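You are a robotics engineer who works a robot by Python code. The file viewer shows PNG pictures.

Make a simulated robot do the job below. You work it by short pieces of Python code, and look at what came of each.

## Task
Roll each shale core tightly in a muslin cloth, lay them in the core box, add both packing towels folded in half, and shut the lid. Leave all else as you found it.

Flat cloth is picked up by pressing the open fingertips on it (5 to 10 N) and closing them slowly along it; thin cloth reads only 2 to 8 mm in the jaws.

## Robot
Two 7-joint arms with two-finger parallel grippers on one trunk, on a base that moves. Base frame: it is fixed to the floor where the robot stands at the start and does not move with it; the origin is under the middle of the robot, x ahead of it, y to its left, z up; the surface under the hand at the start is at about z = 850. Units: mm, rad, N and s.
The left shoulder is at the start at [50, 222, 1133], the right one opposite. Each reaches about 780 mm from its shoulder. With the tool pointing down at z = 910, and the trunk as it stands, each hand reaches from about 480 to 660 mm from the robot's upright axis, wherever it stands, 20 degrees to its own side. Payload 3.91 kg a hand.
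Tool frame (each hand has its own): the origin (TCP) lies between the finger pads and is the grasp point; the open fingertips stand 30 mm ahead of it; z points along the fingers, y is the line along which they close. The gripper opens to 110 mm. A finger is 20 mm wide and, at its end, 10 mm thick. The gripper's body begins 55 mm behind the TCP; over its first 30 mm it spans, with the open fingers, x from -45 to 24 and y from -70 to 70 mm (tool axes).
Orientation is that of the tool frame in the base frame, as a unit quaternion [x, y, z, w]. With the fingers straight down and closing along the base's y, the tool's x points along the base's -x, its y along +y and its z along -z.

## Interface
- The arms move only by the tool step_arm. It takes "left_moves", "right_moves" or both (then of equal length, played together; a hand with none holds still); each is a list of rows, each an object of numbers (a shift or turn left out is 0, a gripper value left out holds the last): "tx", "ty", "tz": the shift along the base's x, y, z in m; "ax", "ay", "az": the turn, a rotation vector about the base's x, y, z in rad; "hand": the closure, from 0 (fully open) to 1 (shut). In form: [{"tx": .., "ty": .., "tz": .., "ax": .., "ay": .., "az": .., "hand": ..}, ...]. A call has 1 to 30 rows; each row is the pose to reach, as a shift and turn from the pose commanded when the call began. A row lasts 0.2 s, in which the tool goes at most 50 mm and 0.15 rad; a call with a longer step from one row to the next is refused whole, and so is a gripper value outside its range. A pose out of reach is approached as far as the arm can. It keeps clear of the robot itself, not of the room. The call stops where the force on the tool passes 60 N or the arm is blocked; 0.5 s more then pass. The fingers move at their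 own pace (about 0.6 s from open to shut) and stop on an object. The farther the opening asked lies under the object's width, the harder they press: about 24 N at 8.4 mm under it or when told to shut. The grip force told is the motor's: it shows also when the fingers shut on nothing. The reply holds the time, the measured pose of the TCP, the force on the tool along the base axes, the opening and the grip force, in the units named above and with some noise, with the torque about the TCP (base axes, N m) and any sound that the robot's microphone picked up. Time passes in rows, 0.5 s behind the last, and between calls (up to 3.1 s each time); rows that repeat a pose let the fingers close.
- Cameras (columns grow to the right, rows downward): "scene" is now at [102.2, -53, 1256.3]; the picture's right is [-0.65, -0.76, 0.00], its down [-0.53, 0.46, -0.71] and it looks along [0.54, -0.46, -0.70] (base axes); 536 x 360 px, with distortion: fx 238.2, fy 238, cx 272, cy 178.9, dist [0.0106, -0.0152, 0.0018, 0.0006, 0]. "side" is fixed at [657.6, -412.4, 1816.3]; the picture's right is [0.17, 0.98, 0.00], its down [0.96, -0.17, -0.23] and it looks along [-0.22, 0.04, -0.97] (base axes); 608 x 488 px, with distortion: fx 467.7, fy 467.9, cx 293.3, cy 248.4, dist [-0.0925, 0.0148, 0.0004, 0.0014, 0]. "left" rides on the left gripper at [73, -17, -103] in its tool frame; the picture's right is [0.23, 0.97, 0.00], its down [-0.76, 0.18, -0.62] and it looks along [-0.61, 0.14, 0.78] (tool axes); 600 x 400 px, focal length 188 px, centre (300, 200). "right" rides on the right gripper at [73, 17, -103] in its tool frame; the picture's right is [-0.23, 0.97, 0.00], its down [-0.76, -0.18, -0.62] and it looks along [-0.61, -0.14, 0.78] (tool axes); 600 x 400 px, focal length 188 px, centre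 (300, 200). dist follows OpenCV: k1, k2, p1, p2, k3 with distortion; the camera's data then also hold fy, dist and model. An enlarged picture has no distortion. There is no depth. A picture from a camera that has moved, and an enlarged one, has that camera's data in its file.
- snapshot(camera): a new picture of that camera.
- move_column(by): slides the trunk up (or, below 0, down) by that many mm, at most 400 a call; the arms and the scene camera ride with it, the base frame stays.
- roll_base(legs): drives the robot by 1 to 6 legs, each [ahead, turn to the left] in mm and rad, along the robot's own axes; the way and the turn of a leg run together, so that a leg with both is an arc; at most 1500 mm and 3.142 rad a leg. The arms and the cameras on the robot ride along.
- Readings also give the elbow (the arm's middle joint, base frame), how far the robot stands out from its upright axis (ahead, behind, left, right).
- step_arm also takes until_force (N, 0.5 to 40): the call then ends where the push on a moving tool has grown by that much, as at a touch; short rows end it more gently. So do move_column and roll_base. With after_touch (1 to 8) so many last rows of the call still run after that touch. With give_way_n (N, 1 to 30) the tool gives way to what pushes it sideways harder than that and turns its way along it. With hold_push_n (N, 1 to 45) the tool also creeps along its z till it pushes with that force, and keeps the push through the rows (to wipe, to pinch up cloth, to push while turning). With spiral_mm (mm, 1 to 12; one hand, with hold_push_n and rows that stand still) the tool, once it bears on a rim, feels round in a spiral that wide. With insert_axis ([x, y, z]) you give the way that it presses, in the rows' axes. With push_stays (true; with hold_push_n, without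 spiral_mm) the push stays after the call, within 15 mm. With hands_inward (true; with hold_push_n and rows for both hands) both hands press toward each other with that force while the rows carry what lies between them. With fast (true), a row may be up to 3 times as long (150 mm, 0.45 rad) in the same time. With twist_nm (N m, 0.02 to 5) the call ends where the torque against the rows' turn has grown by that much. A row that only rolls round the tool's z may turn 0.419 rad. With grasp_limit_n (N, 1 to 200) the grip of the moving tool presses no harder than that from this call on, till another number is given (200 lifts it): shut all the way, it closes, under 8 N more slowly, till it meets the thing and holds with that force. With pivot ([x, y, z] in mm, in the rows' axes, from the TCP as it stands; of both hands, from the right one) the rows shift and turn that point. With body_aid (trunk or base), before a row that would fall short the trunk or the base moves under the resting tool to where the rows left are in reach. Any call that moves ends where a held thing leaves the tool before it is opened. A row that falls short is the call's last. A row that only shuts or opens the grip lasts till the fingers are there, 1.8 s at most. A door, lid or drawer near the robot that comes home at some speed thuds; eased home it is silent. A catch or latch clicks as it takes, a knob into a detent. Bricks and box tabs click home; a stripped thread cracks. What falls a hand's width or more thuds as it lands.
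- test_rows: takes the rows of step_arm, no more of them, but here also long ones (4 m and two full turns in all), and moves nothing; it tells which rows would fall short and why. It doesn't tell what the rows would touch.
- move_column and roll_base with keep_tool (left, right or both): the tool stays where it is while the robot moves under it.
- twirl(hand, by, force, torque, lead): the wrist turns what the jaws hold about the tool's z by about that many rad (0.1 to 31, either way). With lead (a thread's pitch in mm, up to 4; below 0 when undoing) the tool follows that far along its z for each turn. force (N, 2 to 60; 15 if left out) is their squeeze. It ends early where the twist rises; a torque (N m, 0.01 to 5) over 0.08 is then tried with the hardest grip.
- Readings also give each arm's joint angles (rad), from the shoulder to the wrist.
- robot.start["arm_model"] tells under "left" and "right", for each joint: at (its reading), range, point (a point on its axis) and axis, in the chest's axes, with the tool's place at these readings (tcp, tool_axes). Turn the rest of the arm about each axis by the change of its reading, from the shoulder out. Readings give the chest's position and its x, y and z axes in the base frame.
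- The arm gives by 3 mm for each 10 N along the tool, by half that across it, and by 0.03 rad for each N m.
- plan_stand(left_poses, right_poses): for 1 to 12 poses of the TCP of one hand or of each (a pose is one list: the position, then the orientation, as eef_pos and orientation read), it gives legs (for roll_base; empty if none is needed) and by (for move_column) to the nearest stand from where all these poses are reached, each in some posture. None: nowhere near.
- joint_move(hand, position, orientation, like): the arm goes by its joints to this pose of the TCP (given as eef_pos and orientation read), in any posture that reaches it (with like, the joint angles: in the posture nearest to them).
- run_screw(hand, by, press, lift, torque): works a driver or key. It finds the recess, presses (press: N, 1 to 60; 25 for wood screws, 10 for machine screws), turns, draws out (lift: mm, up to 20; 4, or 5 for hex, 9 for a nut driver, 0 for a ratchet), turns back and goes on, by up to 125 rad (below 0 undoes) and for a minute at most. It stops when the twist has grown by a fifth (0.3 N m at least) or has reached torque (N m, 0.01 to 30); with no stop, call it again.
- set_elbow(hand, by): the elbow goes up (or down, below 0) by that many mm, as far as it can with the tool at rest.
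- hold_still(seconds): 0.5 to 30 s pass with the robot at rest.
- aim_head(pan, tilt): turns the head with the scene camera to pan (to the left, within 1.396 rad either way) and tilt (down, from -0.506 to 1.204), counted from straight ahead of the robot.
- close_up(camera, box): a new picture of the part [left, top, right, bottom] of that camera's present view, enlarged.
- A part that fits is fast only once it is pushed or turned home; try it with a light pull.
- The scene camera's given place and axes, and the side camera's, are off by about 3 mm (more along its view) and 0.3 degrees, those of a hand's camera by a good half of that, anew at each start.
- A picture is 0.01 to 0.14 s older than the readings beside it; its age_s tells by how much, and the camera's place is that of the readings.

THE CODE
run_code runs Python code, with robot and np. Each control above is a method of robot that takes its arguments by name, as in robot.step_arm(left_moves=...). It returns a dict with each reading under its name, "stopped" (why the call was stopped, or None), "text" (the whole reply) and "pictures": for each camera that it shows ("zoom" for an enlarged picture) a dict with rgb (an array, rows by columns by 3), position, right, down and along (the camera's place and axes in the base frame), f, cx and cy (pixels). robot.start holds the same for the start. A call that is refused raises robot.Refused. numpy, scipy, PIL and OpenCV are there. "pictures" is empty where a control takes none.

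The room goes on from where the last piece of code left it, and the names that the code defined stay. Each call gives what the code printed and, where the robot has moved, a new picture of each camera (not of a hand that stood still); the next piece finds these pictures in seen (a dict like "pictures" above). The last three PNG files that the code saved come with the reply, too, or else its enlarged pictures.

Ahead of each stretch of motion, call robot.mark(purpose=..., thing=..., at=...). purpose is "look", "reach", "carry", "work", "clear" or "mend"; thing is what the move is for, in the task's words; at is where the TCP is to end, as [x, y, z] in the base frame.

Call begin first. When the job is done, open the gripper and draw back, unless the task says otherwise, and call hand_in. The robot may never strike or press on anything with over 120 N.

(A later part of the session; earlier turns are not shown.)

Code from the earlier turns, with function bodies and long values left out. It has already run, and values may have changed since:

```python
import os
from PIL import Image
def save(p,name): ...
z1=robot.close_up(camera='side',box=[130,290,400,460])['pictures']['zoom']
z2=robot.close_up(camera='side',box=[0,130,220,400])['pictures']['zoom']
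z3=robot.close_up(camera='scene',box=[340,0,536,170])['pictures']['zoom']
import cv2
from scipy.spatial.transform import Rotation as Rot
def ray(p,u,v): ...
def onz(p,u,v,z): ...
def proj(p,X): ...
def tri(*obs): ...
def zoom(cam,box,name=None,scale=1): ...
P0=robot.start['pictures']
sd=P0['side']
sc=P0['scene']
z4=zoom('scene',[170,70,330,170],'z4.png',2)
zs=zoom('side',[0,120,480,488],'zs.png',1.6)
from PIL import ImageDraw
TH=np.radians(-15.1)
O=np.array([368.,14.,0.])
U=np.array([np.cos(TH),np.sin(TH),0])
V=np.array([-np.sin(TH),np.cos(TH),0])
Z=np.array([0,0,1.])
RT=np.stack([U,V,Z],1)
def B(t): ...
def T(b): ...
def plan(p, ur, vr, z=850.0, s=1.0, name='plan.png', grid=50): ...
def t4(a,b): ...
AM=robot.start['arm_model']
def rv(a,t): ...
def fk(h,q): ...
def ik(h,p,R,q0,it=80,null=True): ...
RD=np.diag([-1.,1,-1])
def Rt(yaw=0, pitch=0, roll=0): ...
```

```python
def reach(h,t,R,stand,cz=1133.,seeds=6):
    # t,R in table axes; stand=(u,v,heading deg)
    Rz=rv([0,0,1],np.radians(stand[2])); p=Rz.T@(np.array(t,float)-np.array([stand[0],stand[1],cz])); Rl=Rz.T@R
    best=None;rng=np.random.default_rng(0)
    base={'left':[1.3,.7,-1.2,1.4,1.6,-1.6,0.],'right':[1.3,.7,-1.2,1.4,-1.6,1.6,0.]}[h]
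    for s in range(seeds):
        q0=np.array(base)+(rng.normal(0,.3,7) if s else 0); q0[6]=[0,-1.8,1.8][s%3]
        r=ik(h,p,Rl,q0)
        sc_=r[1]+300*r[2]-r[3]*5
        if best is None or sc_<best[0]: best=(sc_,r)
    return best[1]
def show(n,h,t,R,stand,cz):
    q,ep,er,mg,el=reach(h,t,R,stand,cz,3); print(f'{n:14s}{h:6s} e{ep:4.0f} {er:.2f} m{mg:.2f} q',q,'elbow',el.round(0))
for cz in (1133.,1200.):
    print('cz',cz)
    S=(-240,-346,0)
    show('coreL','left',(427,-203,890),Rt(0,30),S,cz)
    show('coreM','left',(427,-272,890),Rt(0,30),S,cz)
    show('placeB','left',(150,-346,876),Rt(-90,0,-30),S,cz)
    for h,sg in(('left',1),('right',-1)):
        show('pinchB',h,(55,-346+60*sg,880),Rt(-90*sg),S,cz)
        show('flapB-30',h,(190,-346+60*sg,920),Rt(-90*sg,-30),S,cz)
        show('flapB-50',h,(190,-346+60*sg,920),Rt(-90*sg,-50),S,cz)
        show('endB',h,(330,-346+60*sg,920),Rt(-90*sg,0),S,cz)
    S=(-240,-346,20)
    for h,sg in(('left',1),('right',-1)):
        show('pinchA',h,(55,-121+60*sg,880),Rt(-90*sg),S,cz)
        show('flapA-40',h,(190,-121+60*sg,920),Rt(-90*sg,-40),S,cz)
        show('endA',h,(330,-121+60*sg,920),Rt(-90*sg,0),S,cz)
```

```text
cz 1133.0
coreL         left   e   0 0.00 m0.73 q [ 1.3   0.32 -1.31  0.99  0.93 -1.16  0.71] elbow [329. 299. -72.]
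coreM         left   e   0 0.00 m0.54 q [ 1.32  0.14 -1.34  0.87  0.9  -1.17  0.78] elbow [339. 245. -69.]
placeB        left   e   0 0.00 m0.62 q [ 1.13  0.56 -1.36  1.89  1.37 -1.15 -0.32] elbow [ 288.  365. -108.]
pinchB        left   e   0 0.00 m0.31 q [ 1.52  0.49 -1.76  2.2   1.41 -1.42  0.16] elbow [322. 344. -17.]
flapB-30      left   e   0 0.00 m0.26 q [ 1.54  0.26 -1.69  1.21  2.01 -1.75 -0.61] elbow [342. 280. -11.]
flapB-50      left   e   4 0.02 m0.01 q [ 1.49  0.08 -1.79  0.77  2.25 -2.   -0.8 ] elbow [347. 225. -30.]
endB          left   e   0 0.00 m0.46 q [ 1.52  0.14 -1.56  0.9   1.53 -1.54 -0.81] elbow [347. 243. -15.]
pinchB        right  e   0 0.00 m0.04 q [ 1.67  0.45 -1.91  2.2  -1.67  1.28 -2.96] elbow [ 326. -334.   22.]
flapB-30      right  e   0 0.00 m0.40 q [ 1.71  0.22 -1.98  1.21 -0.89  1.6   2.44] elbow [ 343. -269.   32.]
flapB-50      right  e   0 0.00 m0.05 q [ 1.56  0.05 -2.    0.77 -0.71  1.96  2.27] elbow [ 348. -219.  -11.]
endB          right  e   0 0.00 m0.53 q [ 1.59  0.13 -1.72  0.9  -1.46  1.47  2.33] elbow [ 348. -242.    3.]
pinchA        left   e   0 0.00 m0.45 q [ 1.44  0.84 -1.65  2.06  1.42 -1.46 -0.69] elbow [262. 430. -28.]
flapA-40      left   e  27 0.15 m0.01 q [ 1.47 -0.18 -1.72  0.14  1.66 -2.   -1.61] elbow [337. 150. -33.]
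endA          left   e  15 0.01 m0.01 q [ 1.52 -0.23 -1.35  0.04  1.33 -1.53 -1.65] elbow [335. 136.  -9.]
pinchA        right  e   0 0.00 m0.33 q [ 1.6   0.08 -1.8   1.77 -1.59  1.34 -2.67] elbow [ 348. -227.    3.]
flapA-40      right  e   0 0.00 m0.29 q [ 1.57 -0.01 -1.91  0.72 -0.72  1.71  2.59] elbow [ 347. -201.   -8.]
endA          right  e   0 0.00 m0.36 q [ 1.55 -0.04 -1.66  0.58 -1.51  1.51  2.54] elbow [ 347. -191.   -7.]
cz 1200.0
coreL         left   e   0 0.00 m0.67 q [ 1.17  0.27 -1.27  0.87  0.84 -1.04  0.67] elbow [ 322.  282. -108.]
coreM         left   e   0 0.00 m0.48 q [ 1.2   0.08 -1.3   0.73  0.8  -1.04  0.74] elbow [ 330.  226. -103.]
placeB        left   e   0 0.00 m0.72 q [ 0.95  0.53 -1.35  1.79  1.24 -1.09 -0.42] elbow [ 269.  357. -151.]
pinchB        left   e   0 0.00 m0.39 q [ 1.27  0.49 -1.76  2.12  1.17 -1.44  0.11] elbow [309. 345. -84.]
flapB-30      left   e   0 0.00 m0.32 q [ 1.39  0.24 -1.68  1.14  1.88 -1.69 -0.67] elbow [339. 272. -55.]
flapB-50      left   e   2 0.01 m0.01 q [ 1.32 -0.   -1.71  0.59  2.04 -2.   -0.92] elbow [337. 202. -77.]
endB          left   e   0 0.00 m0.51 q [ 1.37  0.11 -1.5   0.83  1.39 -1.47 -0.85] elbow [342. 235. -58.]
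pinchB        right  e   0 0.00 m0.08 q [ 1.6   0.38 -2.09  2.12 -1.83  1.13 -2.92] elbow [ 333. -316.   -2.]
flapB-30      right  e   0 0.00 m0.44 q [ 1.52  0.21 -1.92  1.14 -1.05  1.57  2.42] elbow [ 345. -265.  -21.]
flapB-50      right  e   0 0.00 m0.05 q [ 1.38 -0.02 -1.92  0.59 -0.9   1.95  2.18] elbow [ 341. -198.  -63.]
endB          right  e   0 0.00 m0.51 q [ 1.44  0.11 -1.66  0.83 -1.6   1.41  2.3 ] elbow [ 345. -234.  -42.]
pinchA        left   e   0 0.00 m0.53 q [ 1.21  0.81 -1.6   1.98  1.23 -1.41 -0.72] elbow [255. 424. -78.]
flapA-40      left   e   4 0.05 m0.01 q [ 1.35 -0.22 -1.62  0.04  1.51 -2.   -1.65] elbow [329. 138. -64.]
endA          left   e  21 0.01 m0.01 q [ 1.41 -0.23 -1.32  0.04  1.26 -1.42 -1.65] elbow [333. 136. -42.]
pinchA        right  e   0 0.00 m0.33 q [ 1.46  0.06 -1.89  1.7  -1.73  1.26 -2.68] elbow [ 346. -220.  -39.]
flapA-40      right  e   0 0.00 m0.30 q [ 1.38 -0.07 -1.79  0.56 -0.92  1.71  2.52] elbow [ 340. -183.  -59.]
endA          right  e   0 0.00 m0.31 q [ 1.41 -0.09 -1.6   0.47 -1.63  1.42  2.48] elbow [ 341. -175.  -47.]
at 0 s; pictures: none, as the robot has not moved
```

```python
from scipy.interpolate import PchipInterpolator
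from scipy.spatial.transform import Slerp
LAST=dict(robot.start); CMD={}; HAND={'left':0.,'right':0.}
def meas(h,r=None):
    r=r or LAST
    return T(r[h+'_eef_pos']),RT.T@Rot.from_quat(r[h+'_orientation']).as_matrix()
def sync(*hs):
    for h in hs or('left','right'): CMD[h]=meas(h)
def upd(r):
    for k,v in r.items():
        if k!='pictures': LAST[k]=v
    return r
def rep(r=None):
    r=r or LAST
    print('t',r.get('time'),'stopped:',r.get('stopped'))
    for h in('left','right'):
        if h+'_eef_pos' not in r: continue
        p,R=meas(h,r)
        print(f' {h:5s} p',p.round(1),'z',R[:,2].round(2),'x',R[:,0].round(2),'F',(RT.T@np.array(r[h+'_ft_force'])).round(1),'w',r[h+'_gripper_width'],'g',r[h+'_grasp_force'],'q',np.round(r[h+'_joint angles'],2))
    x,y,a=LAST['robot x, y, heading']; print(' base',T([x,y,0])[:2].round(1),round(np.degrees(a-TH),1),'chest z',LAST['chest position'][2])
    for l in r.get('text','').split('\n'):
        if ':' not in l or l.split(':')[0] not in robot.start: 
            if l.strip() and not l.startswith('at '): print(' >',l)
def mark(purpose,thing,t): robot.mark(purpose=purpose,thing=thing,at=[round(float(x),1) for x in B(t)])
def W(w): return float(np.clip(1-w/110.,0,1))
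def sample(paths,v=200.,w=0.6,n=None,ease=True):
    # paths: {hand:[(p,R or None,width or None),...]} all of equal length -> {hand:[(p,R,hand),...]}
    hs=list(paths);K=len(paths[hs[0]]);D={}
    for h in hs:
        P=[CMD[h][0]];Rs=[CMD[h][1]];G=[HAND[h]]
        for wp in paths[h]:
            wp=tuple(wp)+(None,)*(3-len(wp))
            P.append(P[-1] if wp[0] is None else np.array(wp[0],float));Rs.append(Rs[-1] if wp[1] is None else wp[1]);G.append(G[-1] if wp[2] is None else W(wp[2]))
        D[h]=(np.array(P),Rot.from_matrix(np.array(Rs)),np.array(G))
    vs=np.broadcast_to(np.array(v,float),(K,))
    dur=np.full(K,0.05)
    for h in hs:
        P,Rs,G=D[h]
        dur=np.maximum(dur,np.linalg.norm(np.diff(P,axis=0),axis=1)/vs)
        dur=np.maximum(dur,(Rs[1:]*Rs[:-1].inv()).magnitude()/w)
        dur=np.maximum(dur,np.abs(np.diff(G))*.7)
    s=np.r_[0,np.cumsum(dur)]
    N=n or max(1,int(np.ceil(s[-1]/.2))+(2 if ease else 0))
    while True:
        wt=np.ones(N)
        if ease and N>=5: wt[0]=wt[-1]=.35;wt[1]=wt[-2]=.75
        elif ease and N>=3: wt[0]=wt[-1]=.6
        ss=np.minimum(np.cumsum(wt)/wt.sum()*s[-1],s[-1]);out={};ok=True
        for h in hs:
            P,Rs,G=D[h];pp=PchipInterpolator(s,P)(ss);rr=Slerp(s,Rs)(ss);gg=np.interp(ss,s,G)
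            out[h]=[(pp[i],rr[i].as_matrix(),float(gg[i])) for i in range(N)]
            if np.linalg.norm(np.diff(np.r_[[P[0]],pp],axis=0),axis=1).max()>49: ok=False
            ra=Rot.concatenate([Rs[0],rr])
            if (ra[1:]*ra[:-1].inv()).magnitude().max()>.147: ok=False
        if ok: return out
        N+=1
def torows(h,L,ref=None):
    p0,R0=ref or CMD[h];rows=[]
    for p,R,g in L:
        d=RT@(np.array(p)-p0)/1000;a=RT@Rot.from_matrix(R@R0.T).as_rotvec()
        row=dict(tx=float(d[0]),ty=float(d[1]),tz=float(d[2]),ax=float(a[0]),ay=float(a[1]),az=float(a[2]))
        if g is not None: row['hand']=round(float(g),4)
        rows.append(row)
    return rows
def play(S,quiet=False,**kw):
    hs=list(S);N=len(S[hs[0]]);nc=int(np.ceil(N/30));per=int(np.ceil(N/nc))
    for i in range(0,N,per):
        args={}
        for h in hs:
            L=S[h][i:i+per];rows=torows(h,L)
            if all(g is None or abs(g-HAND[h])<1e-6 for _,_,g in L):
                for x in rows: x.pop('hand',None)
            args[h+'_moves']=rows
        r=upd(robot.step_arm(**args,**kw))
        for h in hs:
            L=S[h][i:i+per];CMD[h]=(np.array(L[-1][0],float),L[-1][1])
            if L[-1][2] is not None: HAND[h]=L[-1][2]
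        if r['stopped'] or 'hold_push_n' in kw or 'give_way_n' in kw: sync(*hs)
        if r['stopped']: break
    if not quiet or r['stopped']: rep(r)
    return r
def go(v=200.,w=.6,n=None,ease=True,hold=0,quiet=False,left=None,right=None,**kw):
    paths={h:x for h,x in(('left',left),('right',right)) if x is not None}
    S=sample(paths,v,w,n,ease)
    for h in S: S[h]+= [S[h][-1]]*hold
    return play(S,quiet,**kw)
def test(v=200.,w=.6,left=None,right=None):
    paths={h:x for h,x in(('left',left),('right',right)) if x is not None}
    S=sample(paths,v,w);N=len(S[list(S)[0]]);idx=np.unique(np.linspace(0,N-1,min(N,30)).round().astype(int))
    r=robot.test_rows(**{h+'_moves':torows(h,[S[h][i] for i in idx]) for h in S}); print(N,'rows:',r['text']); return r
def stand():
    x,y,a=LAST['robot x, y, heading']; t=T([x,y,0]); return (t[0],t[1],np.degrees(a-TH))
sync()
s0=stand();d=np.array([-225,-346])-s0[:2];a=np.arctan2(d[1],d[0])
legs=[[0,float(a-np.radians(s0[2]))],[float(np.hypot(*d)),0],[0,float(-a)]];print(s0,legs)
mark('reach','shale cores and muslin cloths',(165,-410,1053))
r=upd(robot.roll_base(legs=legs));sync();rep(r)
r=upd(robot.aim_head(pan=0.,tilt=0.85));print(r['text'])
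```

```text
(np.float64(-346.71838691446146), np.float64(-109.60611376850213), np.float64(14.985408440973835)) [[0, -1.3568473706081519], [265.88989292691986, 0], [0, 1.095302653557008]]
t 8.1 stopped: None
 left  p [ 162.1 -414.8 1053.3] z [ 0. -0. -1.] x [-1.    0.01 -0.  ] F [-1.  -1.5  0.7] w 110.0 g 0.0 q [ 1.81  0.04 -1.49  1.46  1.8  -1.68  1.44]
 right p [  37.9 -685.5 1066.4] z [-0. -0. -1.] x [-1.    0.01  0.  ] F [-0.7 -0.1 -0.2] w 110.0 g 0.1 q [ 2.66  1.51 -2.18  2.27 -1.2   1.9  -2.34]
 base [-232.3 -345.8] -0.8 chest z 1133.1
time: 9.6
left_eef_pos: [416.7, -428.4, 1053.3]
left_orientation: [0.135, 0.991, -0.001, 0.0]
left_ft_force: [-1.2, -1.1, 0.6]
left_torque: [0.06, -0.1, -0.09]
left_gripper_width: 110.0
left_grasp_force: 0.1
left_joint angles: [1.812, 0.045, -1.491, 1.456, 1.799, -1.686, 1.436]
left_elbow: [436.0, -143.0, 1206.0]
right_eef_pos: [226.3, -657.5, 1066.4]
right_orientation: [0.137, 0.991, 0.0, -0.001]
right_ft_force: [-0.6, 0.3, -0.1]
right_torque: [-0.07, -0.03, -0.08]
right_gripper_width: 110.0
right_grasp_force: 0.1
right_joint angles: [2.66, 1.511, -2.18, 2.272, -1.204, 1.895, -2.339]
right_elbow: [-17.0, -778.0, 1158.0]
trunk travel left (down, up): [-375.0, 107.0]
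robot x, y, heading: [53.6, -259.3, -0.278]
stands out: [440.0, 290.0, 290.0, 580.0]
chest position: [51.2, -258.2, 1133.1]
chest axes: [[0.9622, -0.2722, 0.0], [0.2722, 0.9622, 0.0], [0.0, 0.0, 1.0]]
head pan, tilt: [-0.002, 0.85]
at 10 s; pictures: scene, right, left, side
```

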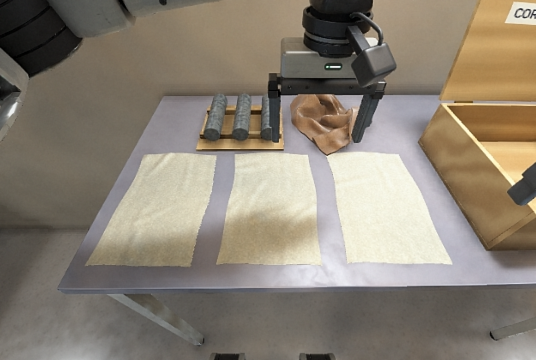

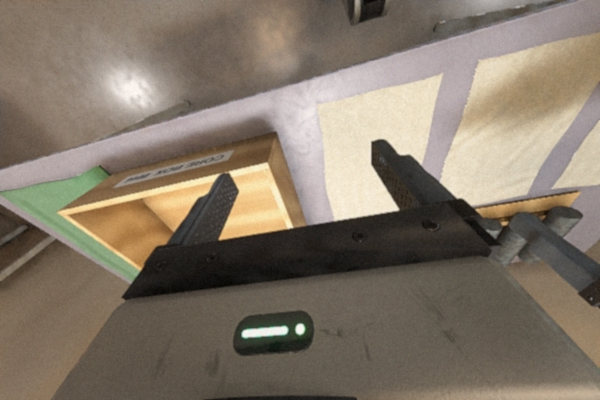

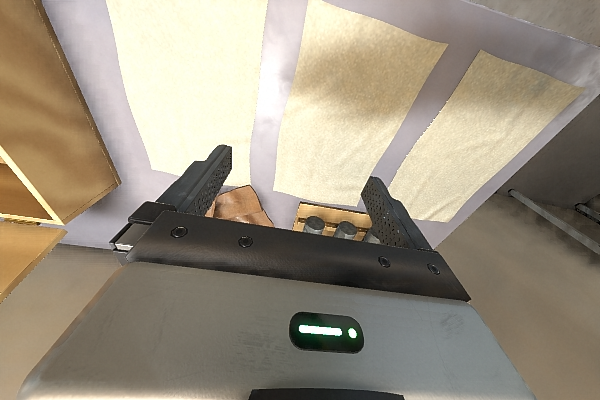

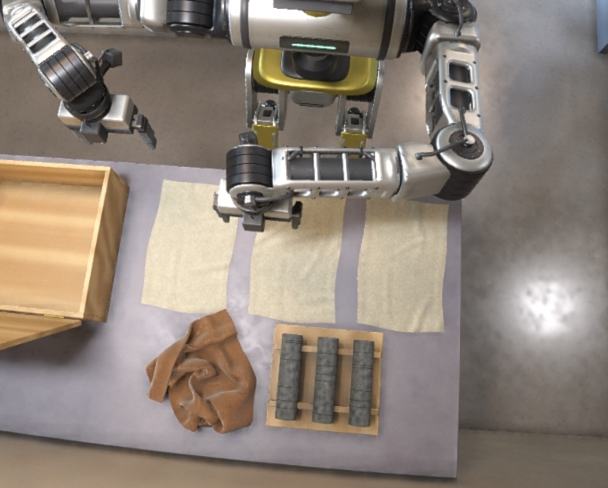

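```python
P1=dict(seen)
zsc1=zoom('scene',[60,80,480,300]); zl1=zoom('left',[90,0,600,260]); 
def cloth_corners(p,guess,z=850.6,s=2.):
    out={}
    for n,(u,v,su,sv) in guess.items():   # su,sv: direction into the cloth
        im=np.asarray(plan(p,(u-40,u+40),(v-40,v+40),z=z,s=s,name=None,grid=0)).astype(float)
        if (im.sum(2)==0).mean()>0.02: continue
        y=(im[...,0]+im[...,1])/2-im[...,2]; y=y/(im.sum(2)/3+1)
        y=cv2.GaussianBlur(y,(0,0),1.5)
        at=lambda uu,vv: cv2.remap(y.astype('f4'),((v+40-vv)*s).astype('f4'),((u+40-uu)*s).astype('f4'),cv2.INTER_LINEAR)
        ts=np.arange(-13,13.1,.25);al=np.arange(13,27,2.)
        A,Tt=np.meshgrid(al,ts,indexing='ij')
        def edge(pr):
            g=np.gradient(pr,axis=1);g=np.clip(g,0,None);g=np.where(g>.4*g.max(1,keepdims=True),g,0)
            return (g*ts).sum(1)/(g.sum(1)+1e-9),(pr[:,-8:].mean(1)-pr[:,:8].mean(1)).min()
        eu,c1=edge(at(u+su*Tt,v+sv*A)); ev,c2=edge(at(u+su*A,v+sv*Tt))
        if min(c1,c2)<.06 or eu.std()>2 or ev.std()>2: continue
        out[n]=np.array([u+su*eu.mean(),v+sv*ev.mean()])
    return out
G={'Anl':(37,-27,1,-1),'Anr':(33,-208,1,1),'Afl':(315,-33,-1,-1),'Afr':(311,-214,-1,1),'Bnl':(37,-253,1,-1),'Bnr':(34,-434,1,1),'Bfl':(315,-258,-1,-1),'Bfr':(311,-439,-1,1),'Cnl':(37,-478,1,-1),'Cnr':(34,-659,1,1),'Cfr':(311,-664,-1,1)}
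views={'side':zs,'sc0':sc,'sc1':zsc1,'l0':P0['left'],'l1':zl1,'r0':P0['right'],'r1':P1['right']}
CC={k:cloth_corners(p,G) for k,p in views.items()}
np.set_printoptions(precision=1)
for n in G:
    print(n,' '.join(f"{k}:{CC[k][n]}" for k in CC if n in CC[k]))
plan(zsc1,(-50,650),(-800,50),s=1.1,name='p1.png');plan(zl1,(-50,650),(-800,50),s=1.1,name='p2.png');
```

```text
Anl side:[ 38.9 -27.4] sc0:[ 43.9 -31.3] l0:[ 42.4 -26.6] r0:[ 35.9 -26.7]
Anr side:[  35.3 -208. ] sc0:[  39.6 -210.5] sc1:[  41.7 -210.4]
Afl side:[316.2 -32.8] sc0:[320.6 -38.9] sc1:[320.8 -38.5] l0:[315.8 -31. ] l1:[315.7 -33.9]
Afr side:[ 312.6 -213.3] sc0:[ 314.8 -217.2] sc1:[ 317.  -217.1]
Bnl side:[  39.4 -252.8] sc0:[  43.5 -254.4] sc1:[  44.9 -254.8] r0:[  37.7 -251.8]
Bnr side:[  35.5 -433.1] sc0:[  38.9 -433.1] sc1:[  41.3 -433.3] r0:[  35.4 -432.1] r1:[  32.7 -432.6]
Bfl sc1:[ 319.2 -262.2]
Bfr side:[ 312.4 -438.5] sc0:[ 315.  -439.9] sc1:[ 315.7 -439.9] l0:[ 314.  -430.8] l1:[ 314.1 -436.4]
Cnl side:[  39.7 -478. ] sc0:[  42.1 -476.4] sc1:[  44.5 -477.6] r0:[  39.8 -476.5] r1:[  37.  -476.8]
Cnr side:[  36.2 -658.3] sc0:[  37.5 -656.8] r0:[  36.  -657.8] r1:[  34.4 -656.8]
Cfr side:[ 312.8 -663.6] sc0:[ 314.7 -662.3] sc1:[ 314.4 -662.7] l1:[ 315.9 -658.8]
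at 10 s; pictures: p1.png, p2.png
```

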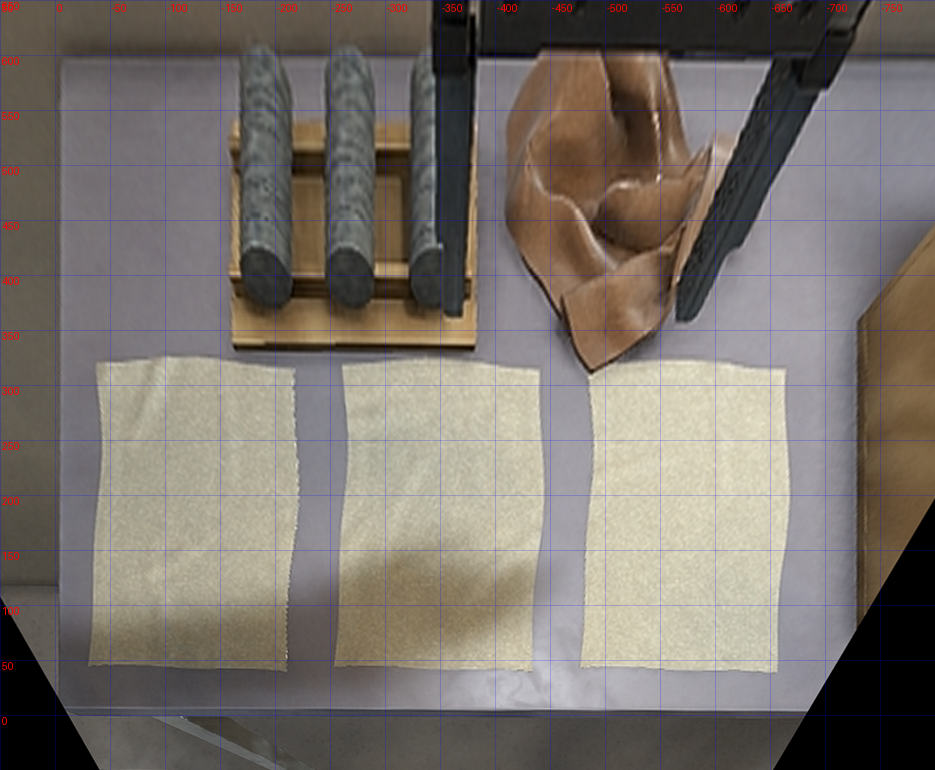

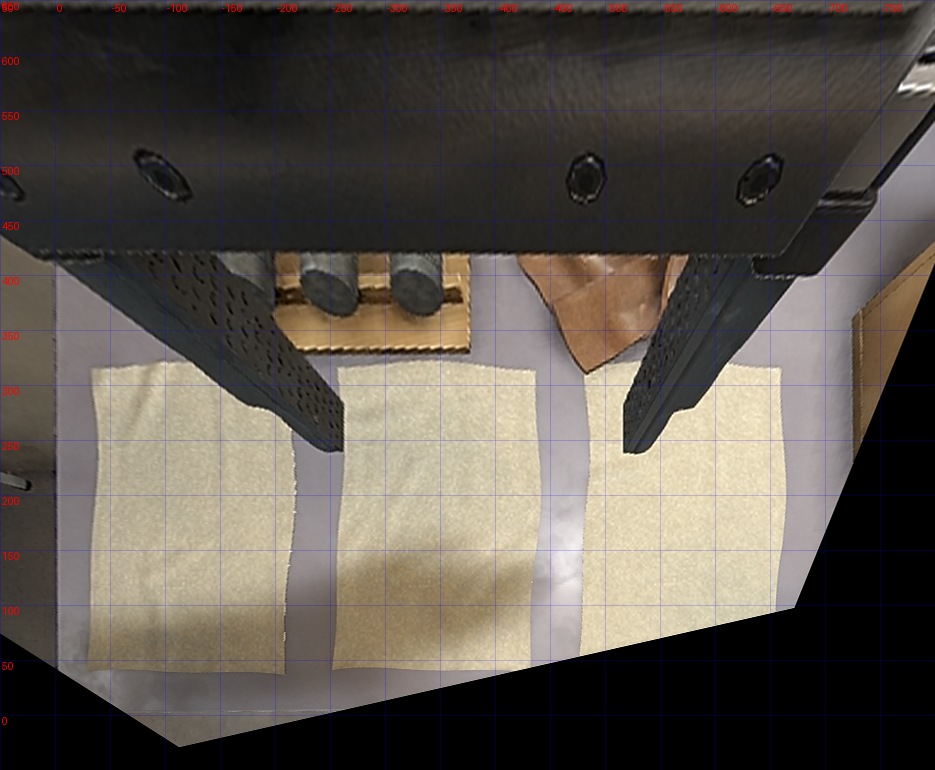

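```python
from scipy.optimize import least_squares
camof={'side':'side','sc0':'scene','sc1':'scene','l0':'left','l1':'left','r0':'right','r1':'right'}
OBS=[(k,n,proj(views[k],B([*CC[k][n],850.6]))[0]) for k in CC for n in CC[k] if not(k=='l0' and n=='Bfr')]
names=sorted({n for _,n,_ in OBS});cams=['side','scene','left','right']
def apply(p,c):
    Rc=np.stack([p['right'],p['down'],p['along']],1);R2=Rc@Rot.from_rotvec(np.radians(c[3:])).as_matrix()
    q=dict(p);q['position']=np.array(p['position'])+Rc@c[:3];q['right'],q['down'],q['along']=R2.T;return q
def res(x):
    C=dict(zip(cams,x[:24].reshape(4,6)));zt=x[24];X=dict(zip(names,x[25:].reshape(-1,2)));r=[]
    vv={k:apply(views[k],C[camof[k]]) for k in views}
    for k,n,uv in OBS: r+=list((T(onz(vv[k],*uv,zt))[:2]-X[n])/0.8)
    for c in cams:
        s=np.array([2.5,2.5,4,.3,.3,.3])*(1 if c in('side','scene') else .55); r+=list(C[c]/s)
    r.append((zt-850.6)/3);return np.array(r)
x0=np.r_[np.zeros(24),850.6,np.array([G[n][:2] for n in names]).ravel()]
sol=least_squares(res,x0);np.set_printoptions(precision=2)
CAL=dict(zip(cams,sol.x[:24].reshape(4,6)));print(CAL,'zt',sol.x[24],'rms',np.sqrt((sol.fun[:2*len(OBS)]**2).mean())*.8)
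CORN=dict(zip(names,sol.x[25:].reshape(-1,2)));print(CORN)
def fix(p,cam): return apply(p,CAL[cam])
_zoom=zoom
def zoom(cam,box,name=None,scale=1): return fix(_zoom(cam,box,name,scale),cam)
def snap(cam): return fix(robot.snapshot(camera=cam)['pictures'][cam],cam)
def zoomat(cam,t,half,name=None,scale=1.5):
    p=snap(cam);c=proj(p,B(t))[0];H,Wd=p['rgb'].shape[:2];d=(B(t)-p['position'])@p['along'];hw=half*p['f']/d;hh=hw*H/Wd
    return zoom(cam,[max(0,c[0]-hw),max(0,c[1]-hh),min(Wd,c[0]+hw),min(H,c[1]+hh)],name,scale)
zc=zoomat('side',(427,-272,886),140)
plan(zc,(310,550),(-400,-140),z=886,s=4,name='p1.png',grid=20);
zc2=zoomat('scene',(400,-272,886),140,'z4.png',2)
```

```text
{'side': array([ 0.46,  1.66,  0.57, -0.1 , -0.03,  0.06]), 'scene': array([-1.7 ,  0.49, -4.71, -0.15, -0.02, -0.2 ]), 'left': array([-0.49, -0.04, -1.16, -0.01, -0.24,  0.18]), 'right': array([-0.29,  1.59,  3.07, -0.1 , -0.19,  0.3 ])} zt 848.7302031323086 rms 0.3906684337122161
{'Afl': array([319.42, -33.31]), 'Afr': array([ 315.71, -213.53]), 'Anl': array([ 42.44, -26.94]), 'Anr': array([  38.53, -207.69]), 'Bfl': array([ 318.55, -259.25]), 'Bfr': array([ 315.85, -438.51]), 'Bnl': array([  42.35, -252.29]), 'Bnr': array([  38.56, -432.94]), 'Cfr': array([ 316.19, -663.51]), 'Cnl': array([  42.4 , -477.44]), 'Cnr': array([  38.25, -658.51])}
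at 10 s; pictures: p1.png, z4.png
```

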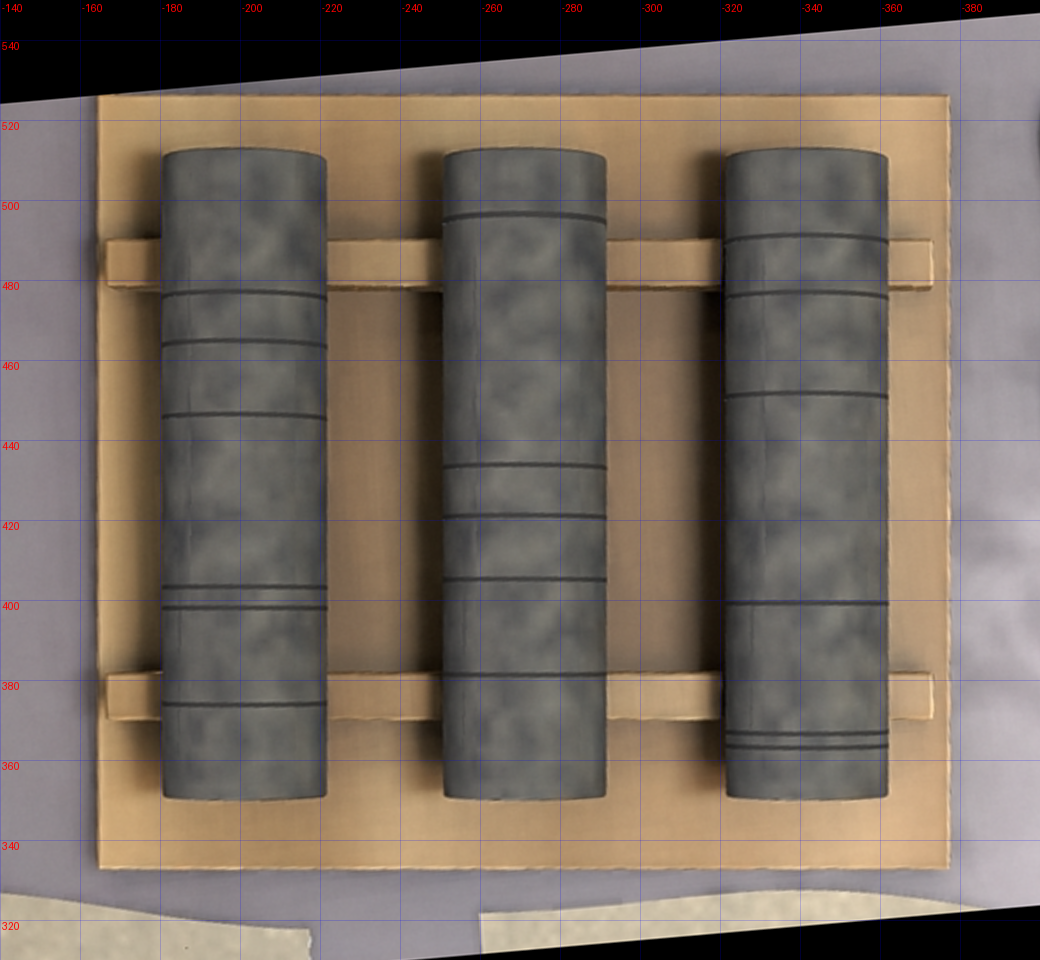

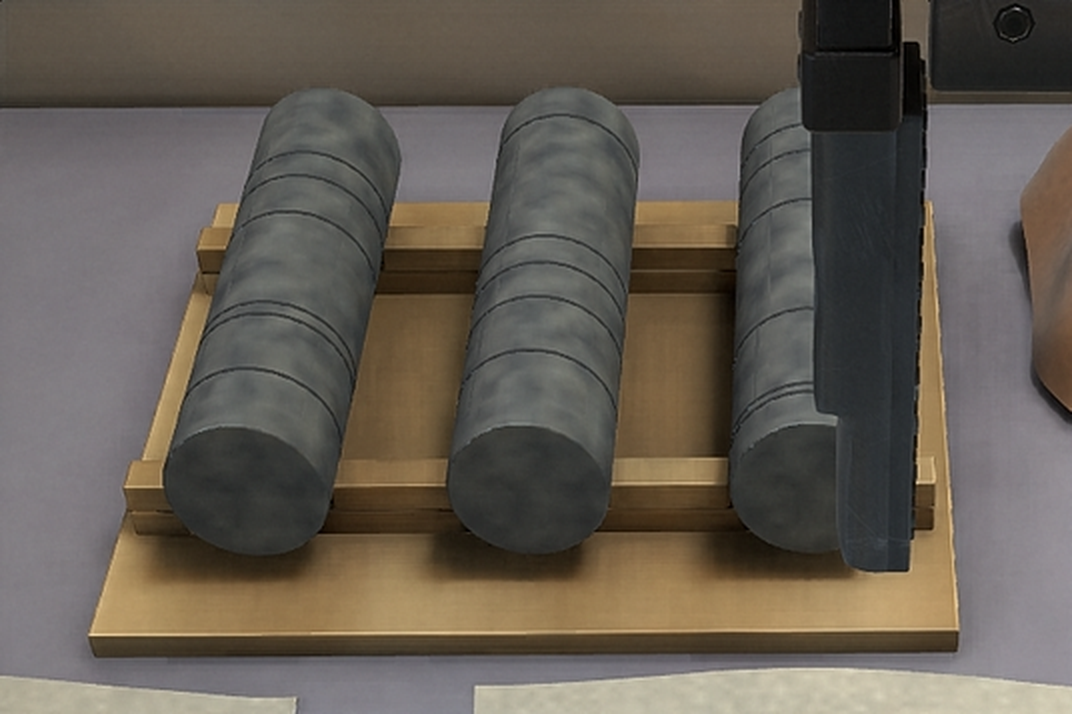

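```python
def onu(p,a,b,u):
    o,d=ray(p,a,b);o=T(o);d=RT.T@d;return o+d*(u-o[0])/d[0]
def onv(p,a,b,v):
    o,d=ray(p,a,b);o=T(o);d=RT.T@d;return o+d*(v-o[1])/d[1]
for a,b in[(531,426),(531,554),(447,489),(612,489),(250,426),(250,555)]: print(onu(zc2,a/2,b/2,351))
for a,b in[(89,634),(92,656),(957,632),(957,651)]: print('plate',onu(zc2,a/2,b/2,331.5))
print('rail',onu(zc2,400/2,484/2,370.5))
# grasp: finger centre line passes through the core's middle, tips 12 mm under the axis
Rg=Rt(0,28);c=np.array([431,-271.2,884.]);tip=c+Rg[:,2]*9;pg=tip-Rg[:,2]*30;print(pg)
test(left=[(pg-Rg[:,2]*90+[0,0,20],Rg,56),(pg-Rg[:,2]*45,Rg,56),(pg,Rg,56)]);
```

```text
[ 351.   -275.01  902.24]
[ 351.   -271.11  862.23]
[ 351.   -252.22  883.19]
[ 351.   -293.34  882.92]
[ 351.   -206.8   902.65]
[ 351.   -199.28  862.4 ]
plate [ 331.5  -159.87  853.2 ]
plate [ 331.5  -158.86  845.74]
plate [ 331.5  -379.9   852.19]
plate [ 331.5  -380.15  845.72]
rail [ 370.5  -236.42  869.56]
[ 421.14 -271.2   902.54]
12 rows: every row is in reach
at 10 s; pictures: scene, side
```

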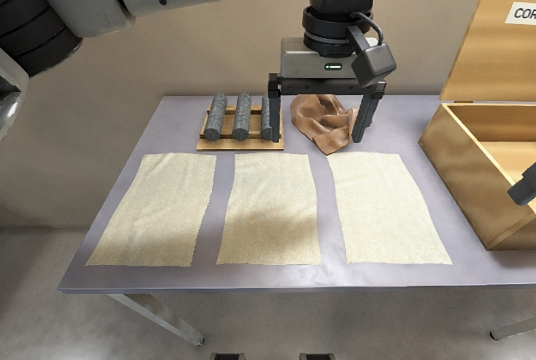

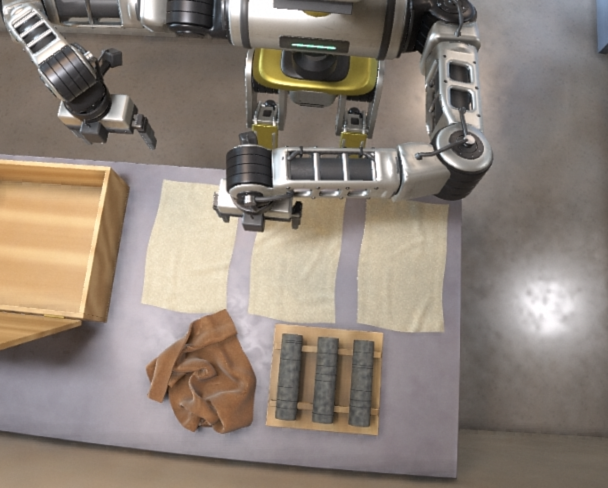

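```python
Rg=Rt(0,28);cM=np.array([431,-271.2,882.5]);pg=cM+Rg[:,2]*(12-30)
mark('reach','shale core',pg)
go(left=[(pg-Rg[:,2]*110+[0,0,10],Rt(0,22),60),(pg-Rg[:,2]*48,Rg,56)]);
p=snap('left');im=Image.fromarray(p['rgb']).resize((1200,800),Image.LANCZOS);d=ImageDraw.Draw(im)
for vv in(-201,-271.2,-341.6):
    a=np.linspace(0,2*np.pi,40);pts=proj(p,[B((351,vv+20.3*np.cos(x),882.5+20.3*np.sin(x))) for x in a])*2+.5
    d.line([tuple(x) for x in pts],fill=(255,0,0))
im.save('o.png')
```

```text
t 12.2 stopped: None
 left  p [ 400.  -270.9  940.1] z [ 0.47  0.   -0.88] x [-0.88 -0.   -0.47] F [-1.2  0.8  0.8] w 54.9 g 0.1 q [ 1.59  0.28 -1.7   1.13  1.24 -1.17  0.97]
 right p [  38.1 -685.2 1066.5] z [ 0.  0. -1.] x [-1.    0.01  0.  ] F [-0.1  0.1  0.5] w 110.0 g 0.1 q [ 2.66  1.51 -2.18  2.27 -1.2   1.9  -2.34]
 base [-232.3 -345.8] -0.8 chest z 1132.3
 > left joints allow a turn about the tool's z of: [4.014, -2.094]
at 12 s; pictures: scene, left, side, o.png
```

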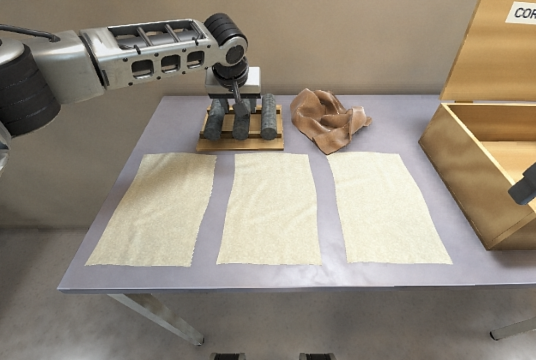

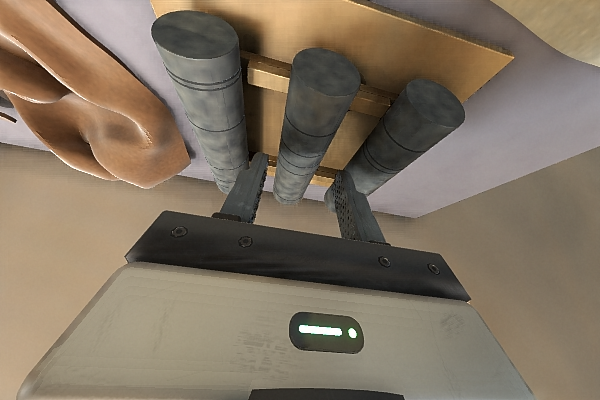

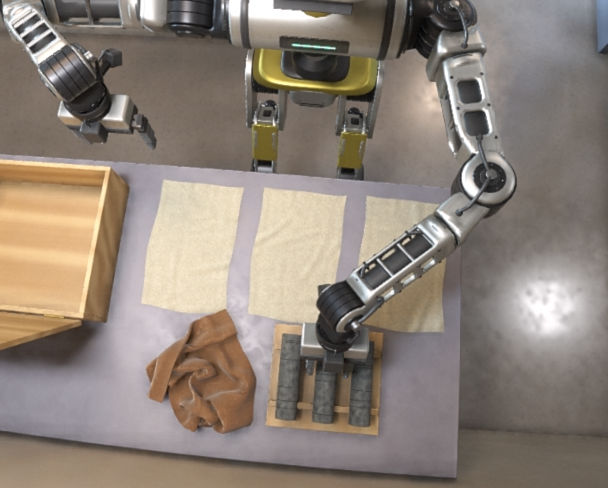

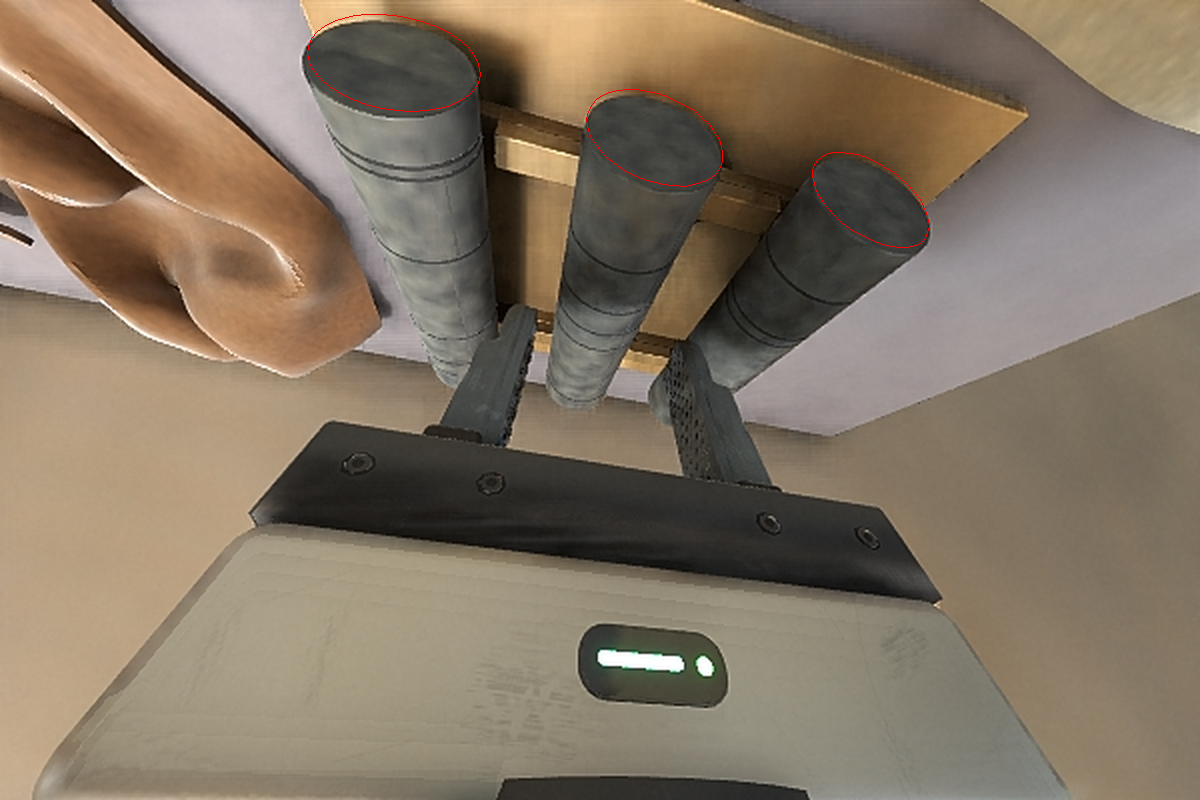

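```python
cM=np.array([431.5,-271.2,883.3]);pg=cM+Rg[:,2]*(12-30)
go(left=[(pg,Rg,56)],v=120,quiet=True);
go(left=[(None,None,30)],n=2,hold=1,ease=False);
assert 34<LAST['left_gripper_width']<44
YC=-1.25
Rp=rv([0,0,1],np.radians(-90+YC))@Rg
cB=np.array([160,-346.5,869.]);pp=cB+Rp[:,2]*(12-30)
mark('carry','shale core onto the muslin cloth',pp)
Rm=lambda f: rv([0,0,1],np.radians((-90+YC)*f))@Rg
go(left=[(pg+[-3,0,30],Rg),(pg+[-30,-4,62],Rm(.08)),(.5*(pg+pp)+[-20,0,70],Rm(.6)),(pp+[3,0,35],Rm(.96)),(pp+[0,0,9],Rp)],v=[120,200,200,200,100]);
```

```text
t 14.6 stopped: None
 left  p [ 423.3 -271.2  899.5] z [ 0.47 -0.   -0.88] x [-0.88 -0.   -0.47] F [-1.2 -3.  -0.4] w 41.4 g 24.0 q [ 1.5   0.19 -1.7   0.93  1.23 -1.08  0.87]
 right p [  38.2 -685.4 1066.4] z [-0. -0. -1.] x [-1.    0.01  0.  ] F [-0.1  0.2  0.5] w 110.0 g 0.0 q [ 2.66  1.51 -2.18  2.27 -1.2   1.9  -2.34]
 base [-232.3 -345.8] -0.8 chest z 1132.3
 > left_mean force: [-1.9, -1.12, -0.72]
 > right_mean force: [-0.19, 0.16, 0.46]
 > left joints allow a turn about the tool's z of: [3.84, -2.269]
t 18.7 stopped: None
 left  p [ 160.3 -337.7  893.3] z [-0.01 -0.47 -0.88] x [ 0.02  0.88 -0.47] F [-1.5 -0.8 -5.1] w 41.4 g 24.1 q [ 1.44  0.6  -1.65  1.9   1.56 -0.99 -0.32]
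 right p [  38.5 -685.1 1066.5] z [-0. -0. -1.] x [-1.    0.01  0.  ] F [-2.2  0.5 -0.3] w 110.0 g 0.2 q [ 2.66  1.51 -2.18  2.27 -1.2   1.9  -2.34]
 base [-232.3 -345.8] -0.8 chest z 1131.4
 > left joints allow a turn about the tool's z of: [2.618, -3.316]
at 19 s; pictures: scene, left, side
```

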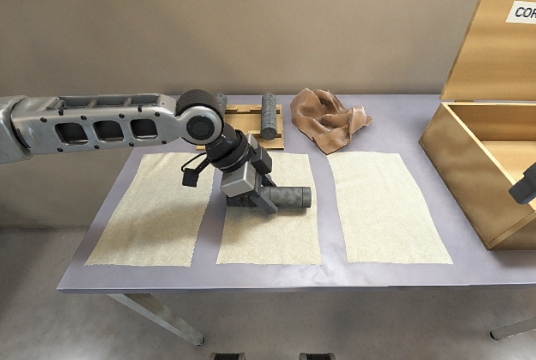

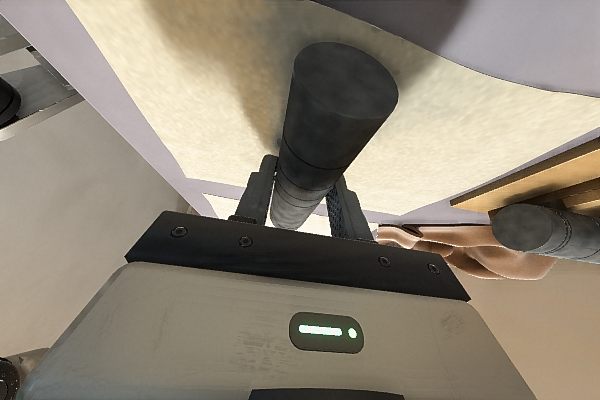

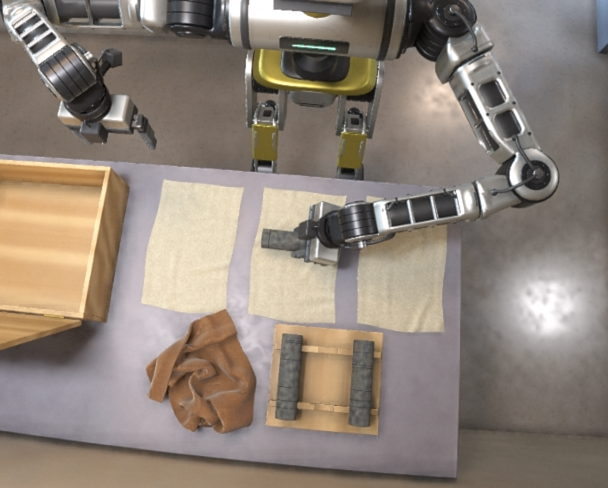

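```python
go(left=[(pp+[0,0,-2],Rp)],n=6,ease=False,hold=2,until_force=6);
zoomat('scene',(160,-346,869),130,'z4.png',1.5);
```

```text
t 20.4 stopped: None
 left  p [ 160.7 -337.5  884.4] z [-0.01 -0.47 -0.88] x [ 0.02  0.88 -0.47] F [-1.1 -1.4 -0.7] w 41.4 g 23.9 q [ 1.42  0.6  -1.66  1.89  1.54 -0.98 -0.32]
 right p [  38.2 -685.2 1066.5] z [-0. -0. -1.] x [-1.    0.01  0.  ] F [-2.3  0.6 -0.3] w 110.0 g 0.1 q [ 2.66  1.51 -2.18  2.27 -1.2   1.9  -2.34]
 base [-232.3 -345.8] -0.8 chest z 1131.4
 > left_mean force: [-1.52, -0.62, -1.45]
 > right_mean force: [-2.11, 1.1, -0.28]
 > left joints allow a turn about the tool's z of: [2.618, -3.316]
at 20 s; pictures: scene, left, side, z4.png
```

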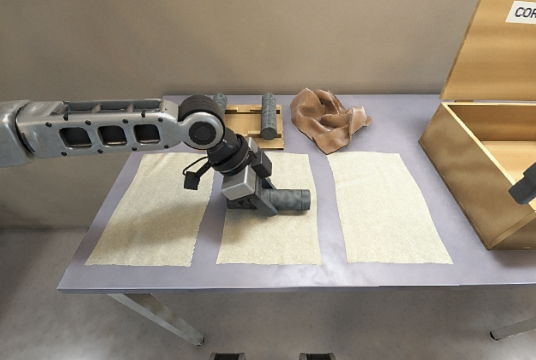

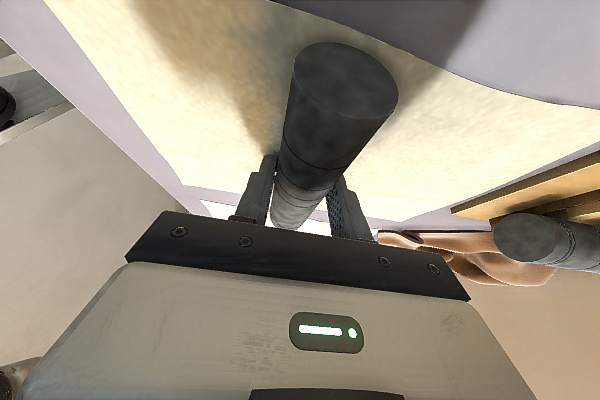

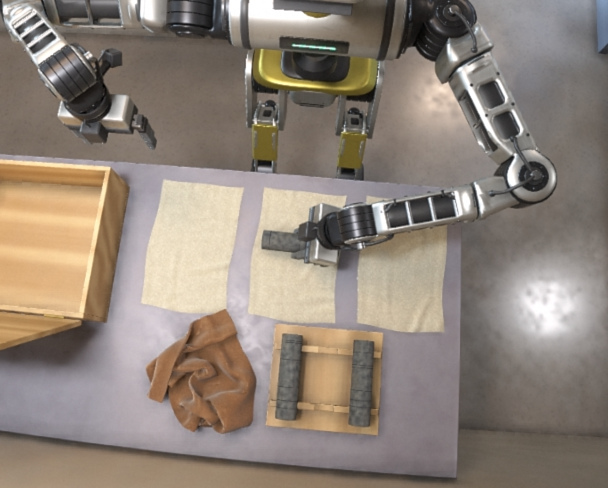

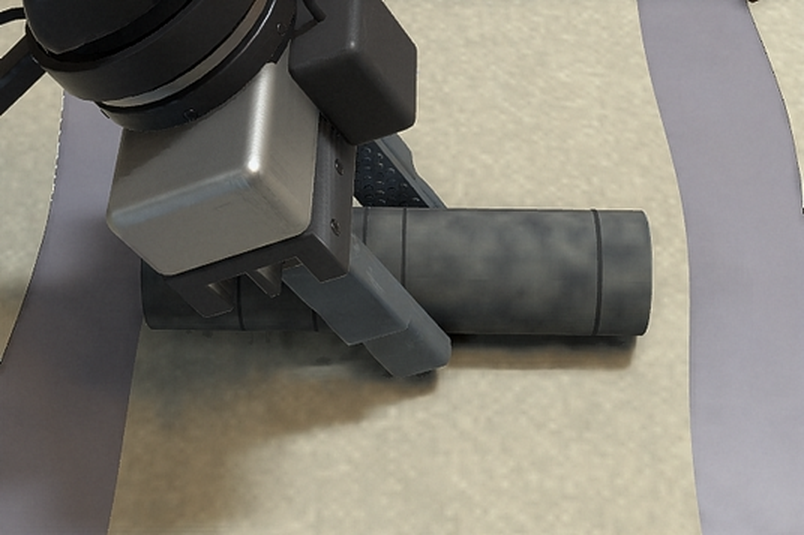

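```python
def Ry(h,yaw=YC,pitch=0): return rv([0,0,1],np.radians(yaw))@Rt(-90 if h=='left' else 90,pitch)
SG={'left':1,'right':-1}
def CF(org,yaw):   # cloth frame: a along the cloth from its near edge, b to the left from its middle
    Rz=rv([0,0,1],np.radians(yaw)); return lambda a,b,z: np.array([org[0],org[1],0])+Rz@np.array([a,b,z])
FB=CF((40.4,-343.5),YC)
WP=34.;AP=6+WP/2;BH=60
mark('clear','shale core',pp+[0,0,50])
go(left=[(None,None,56)],n=2,hold=1,ease=False,quiet=True);
mark('reach','near edge of the muslin cloth',FB(AP,BH,880))
go(left=[(pp-Rp[:,2]*22+[0,0,28],Rp,56),(pp+[-45,35,58],rv([0,0,1],np.radians(YC))@Rt(-90,0,-12),46),(FB(AP,BH,905),Ry('left'),WP)],v=150);
st=stand();qL=np.array(LAST['left_joint angles'])
tgt=FB(AP,-BH-25,930)
qR=reach('right',tgt,Ry('right'),st,1132.)
Rz=rv([0,0,1],np.radians(st[2]));q1=ik('right',Rz.T@(tgt-np.array([st[0],st[1],1132.])),Rz.T@Ry('right'),qL)[0];np.set_printoptions(precision=2);print(qL,q1)
q0=np.array(LAST['right_joint angles'])
for f in np.linspace(0,1,11):
    x,Rx,pts,_=fk('right',q0+(q1-q0)*f);print(round(f,1),(Rz@x+[st[0],st[1],1132]).round(0),(Rz@Rx[:,2]).round(2),'wrist',(Rz@pts[5]+[st[0],st[1],1132]).round(0))
```

```text
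t 24.0 stopped: None
 left  p [  64.3 -283.5  904.9] z [ 0.01  0.   -1.  ] x [0.02 1.   0.  ] F [-1.1  0.2 -0.3] w 35.3 g 0.0 q [ 1.64  0.5  -1.78  2.22  1.51 -1.39  0.14]
 right p [  38.2 -685.2 1066.5] z [ 0.  0. -1.] x [-1.    0.01  0.  ] F [-1.6 -0.2  0.5] w 110.0 g 0.2 q [ 2.66  1.51 -2.18  2.27 -1.2   1.9  -2.34]
 base [-232.3 -345.8] -0.8 chest z 1131.3
 > left joints allow a turn about the tool's z of: [3.142, -2.793]
[ 1.64  0.5  -1.78  2.22  1.51 -1.39  0.14] [ 1.69  0.56 -1.73  2.27  1.58 -1.43  0.13]
0.0 [  40. -687. 1067.] [-0. -0. -1.] wrist [  40. -686. 1257.]
0.1 [  44. -600. 1075.] [-0.04  0.34 -0.94] wrist [  53. -665. 1253.]
0.2 [  44. -518. 1103.] [-0.11  0.65 -0.75] wrist [  64. -641. 1246.]
0.3 [  53. -452. 1142.] [-0.11  0.86 -0.49] wrist [  75. -616. 1235.]
0.4 [  81. -405. 1176.] [-0.01  0.97 -0.24] wrist [  83. -590. 1222.]
0.5 [ 124. -377. 1187.] [ 0.19  0.98 -0.1 ] wrist [  89. -563. 1206.]
0.6 [ 168. -364. 1162.] [ 0.41  0.9  -0.14] wrist [  91. -535. 1189.]
0.7 [ 192. -363. 1104.] [ 0.54  0.76 -0.35] wrist [  89. -508. 1171.]
0.8 [ 181. -373. 1030.] [ 0.51  0.57 -0.64] wrist [  84. -481. 1153.]
0.9 [ 132. -395.  964.] [ 0.3   0.31 -0.9 ] wrist [  75. -454. 1135.]
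1.0 [  62. -429.  930.] [-0. -0. -1.] wrist [  62. -429. 1120.]
at 24 s; pictures: scene, left, side
```

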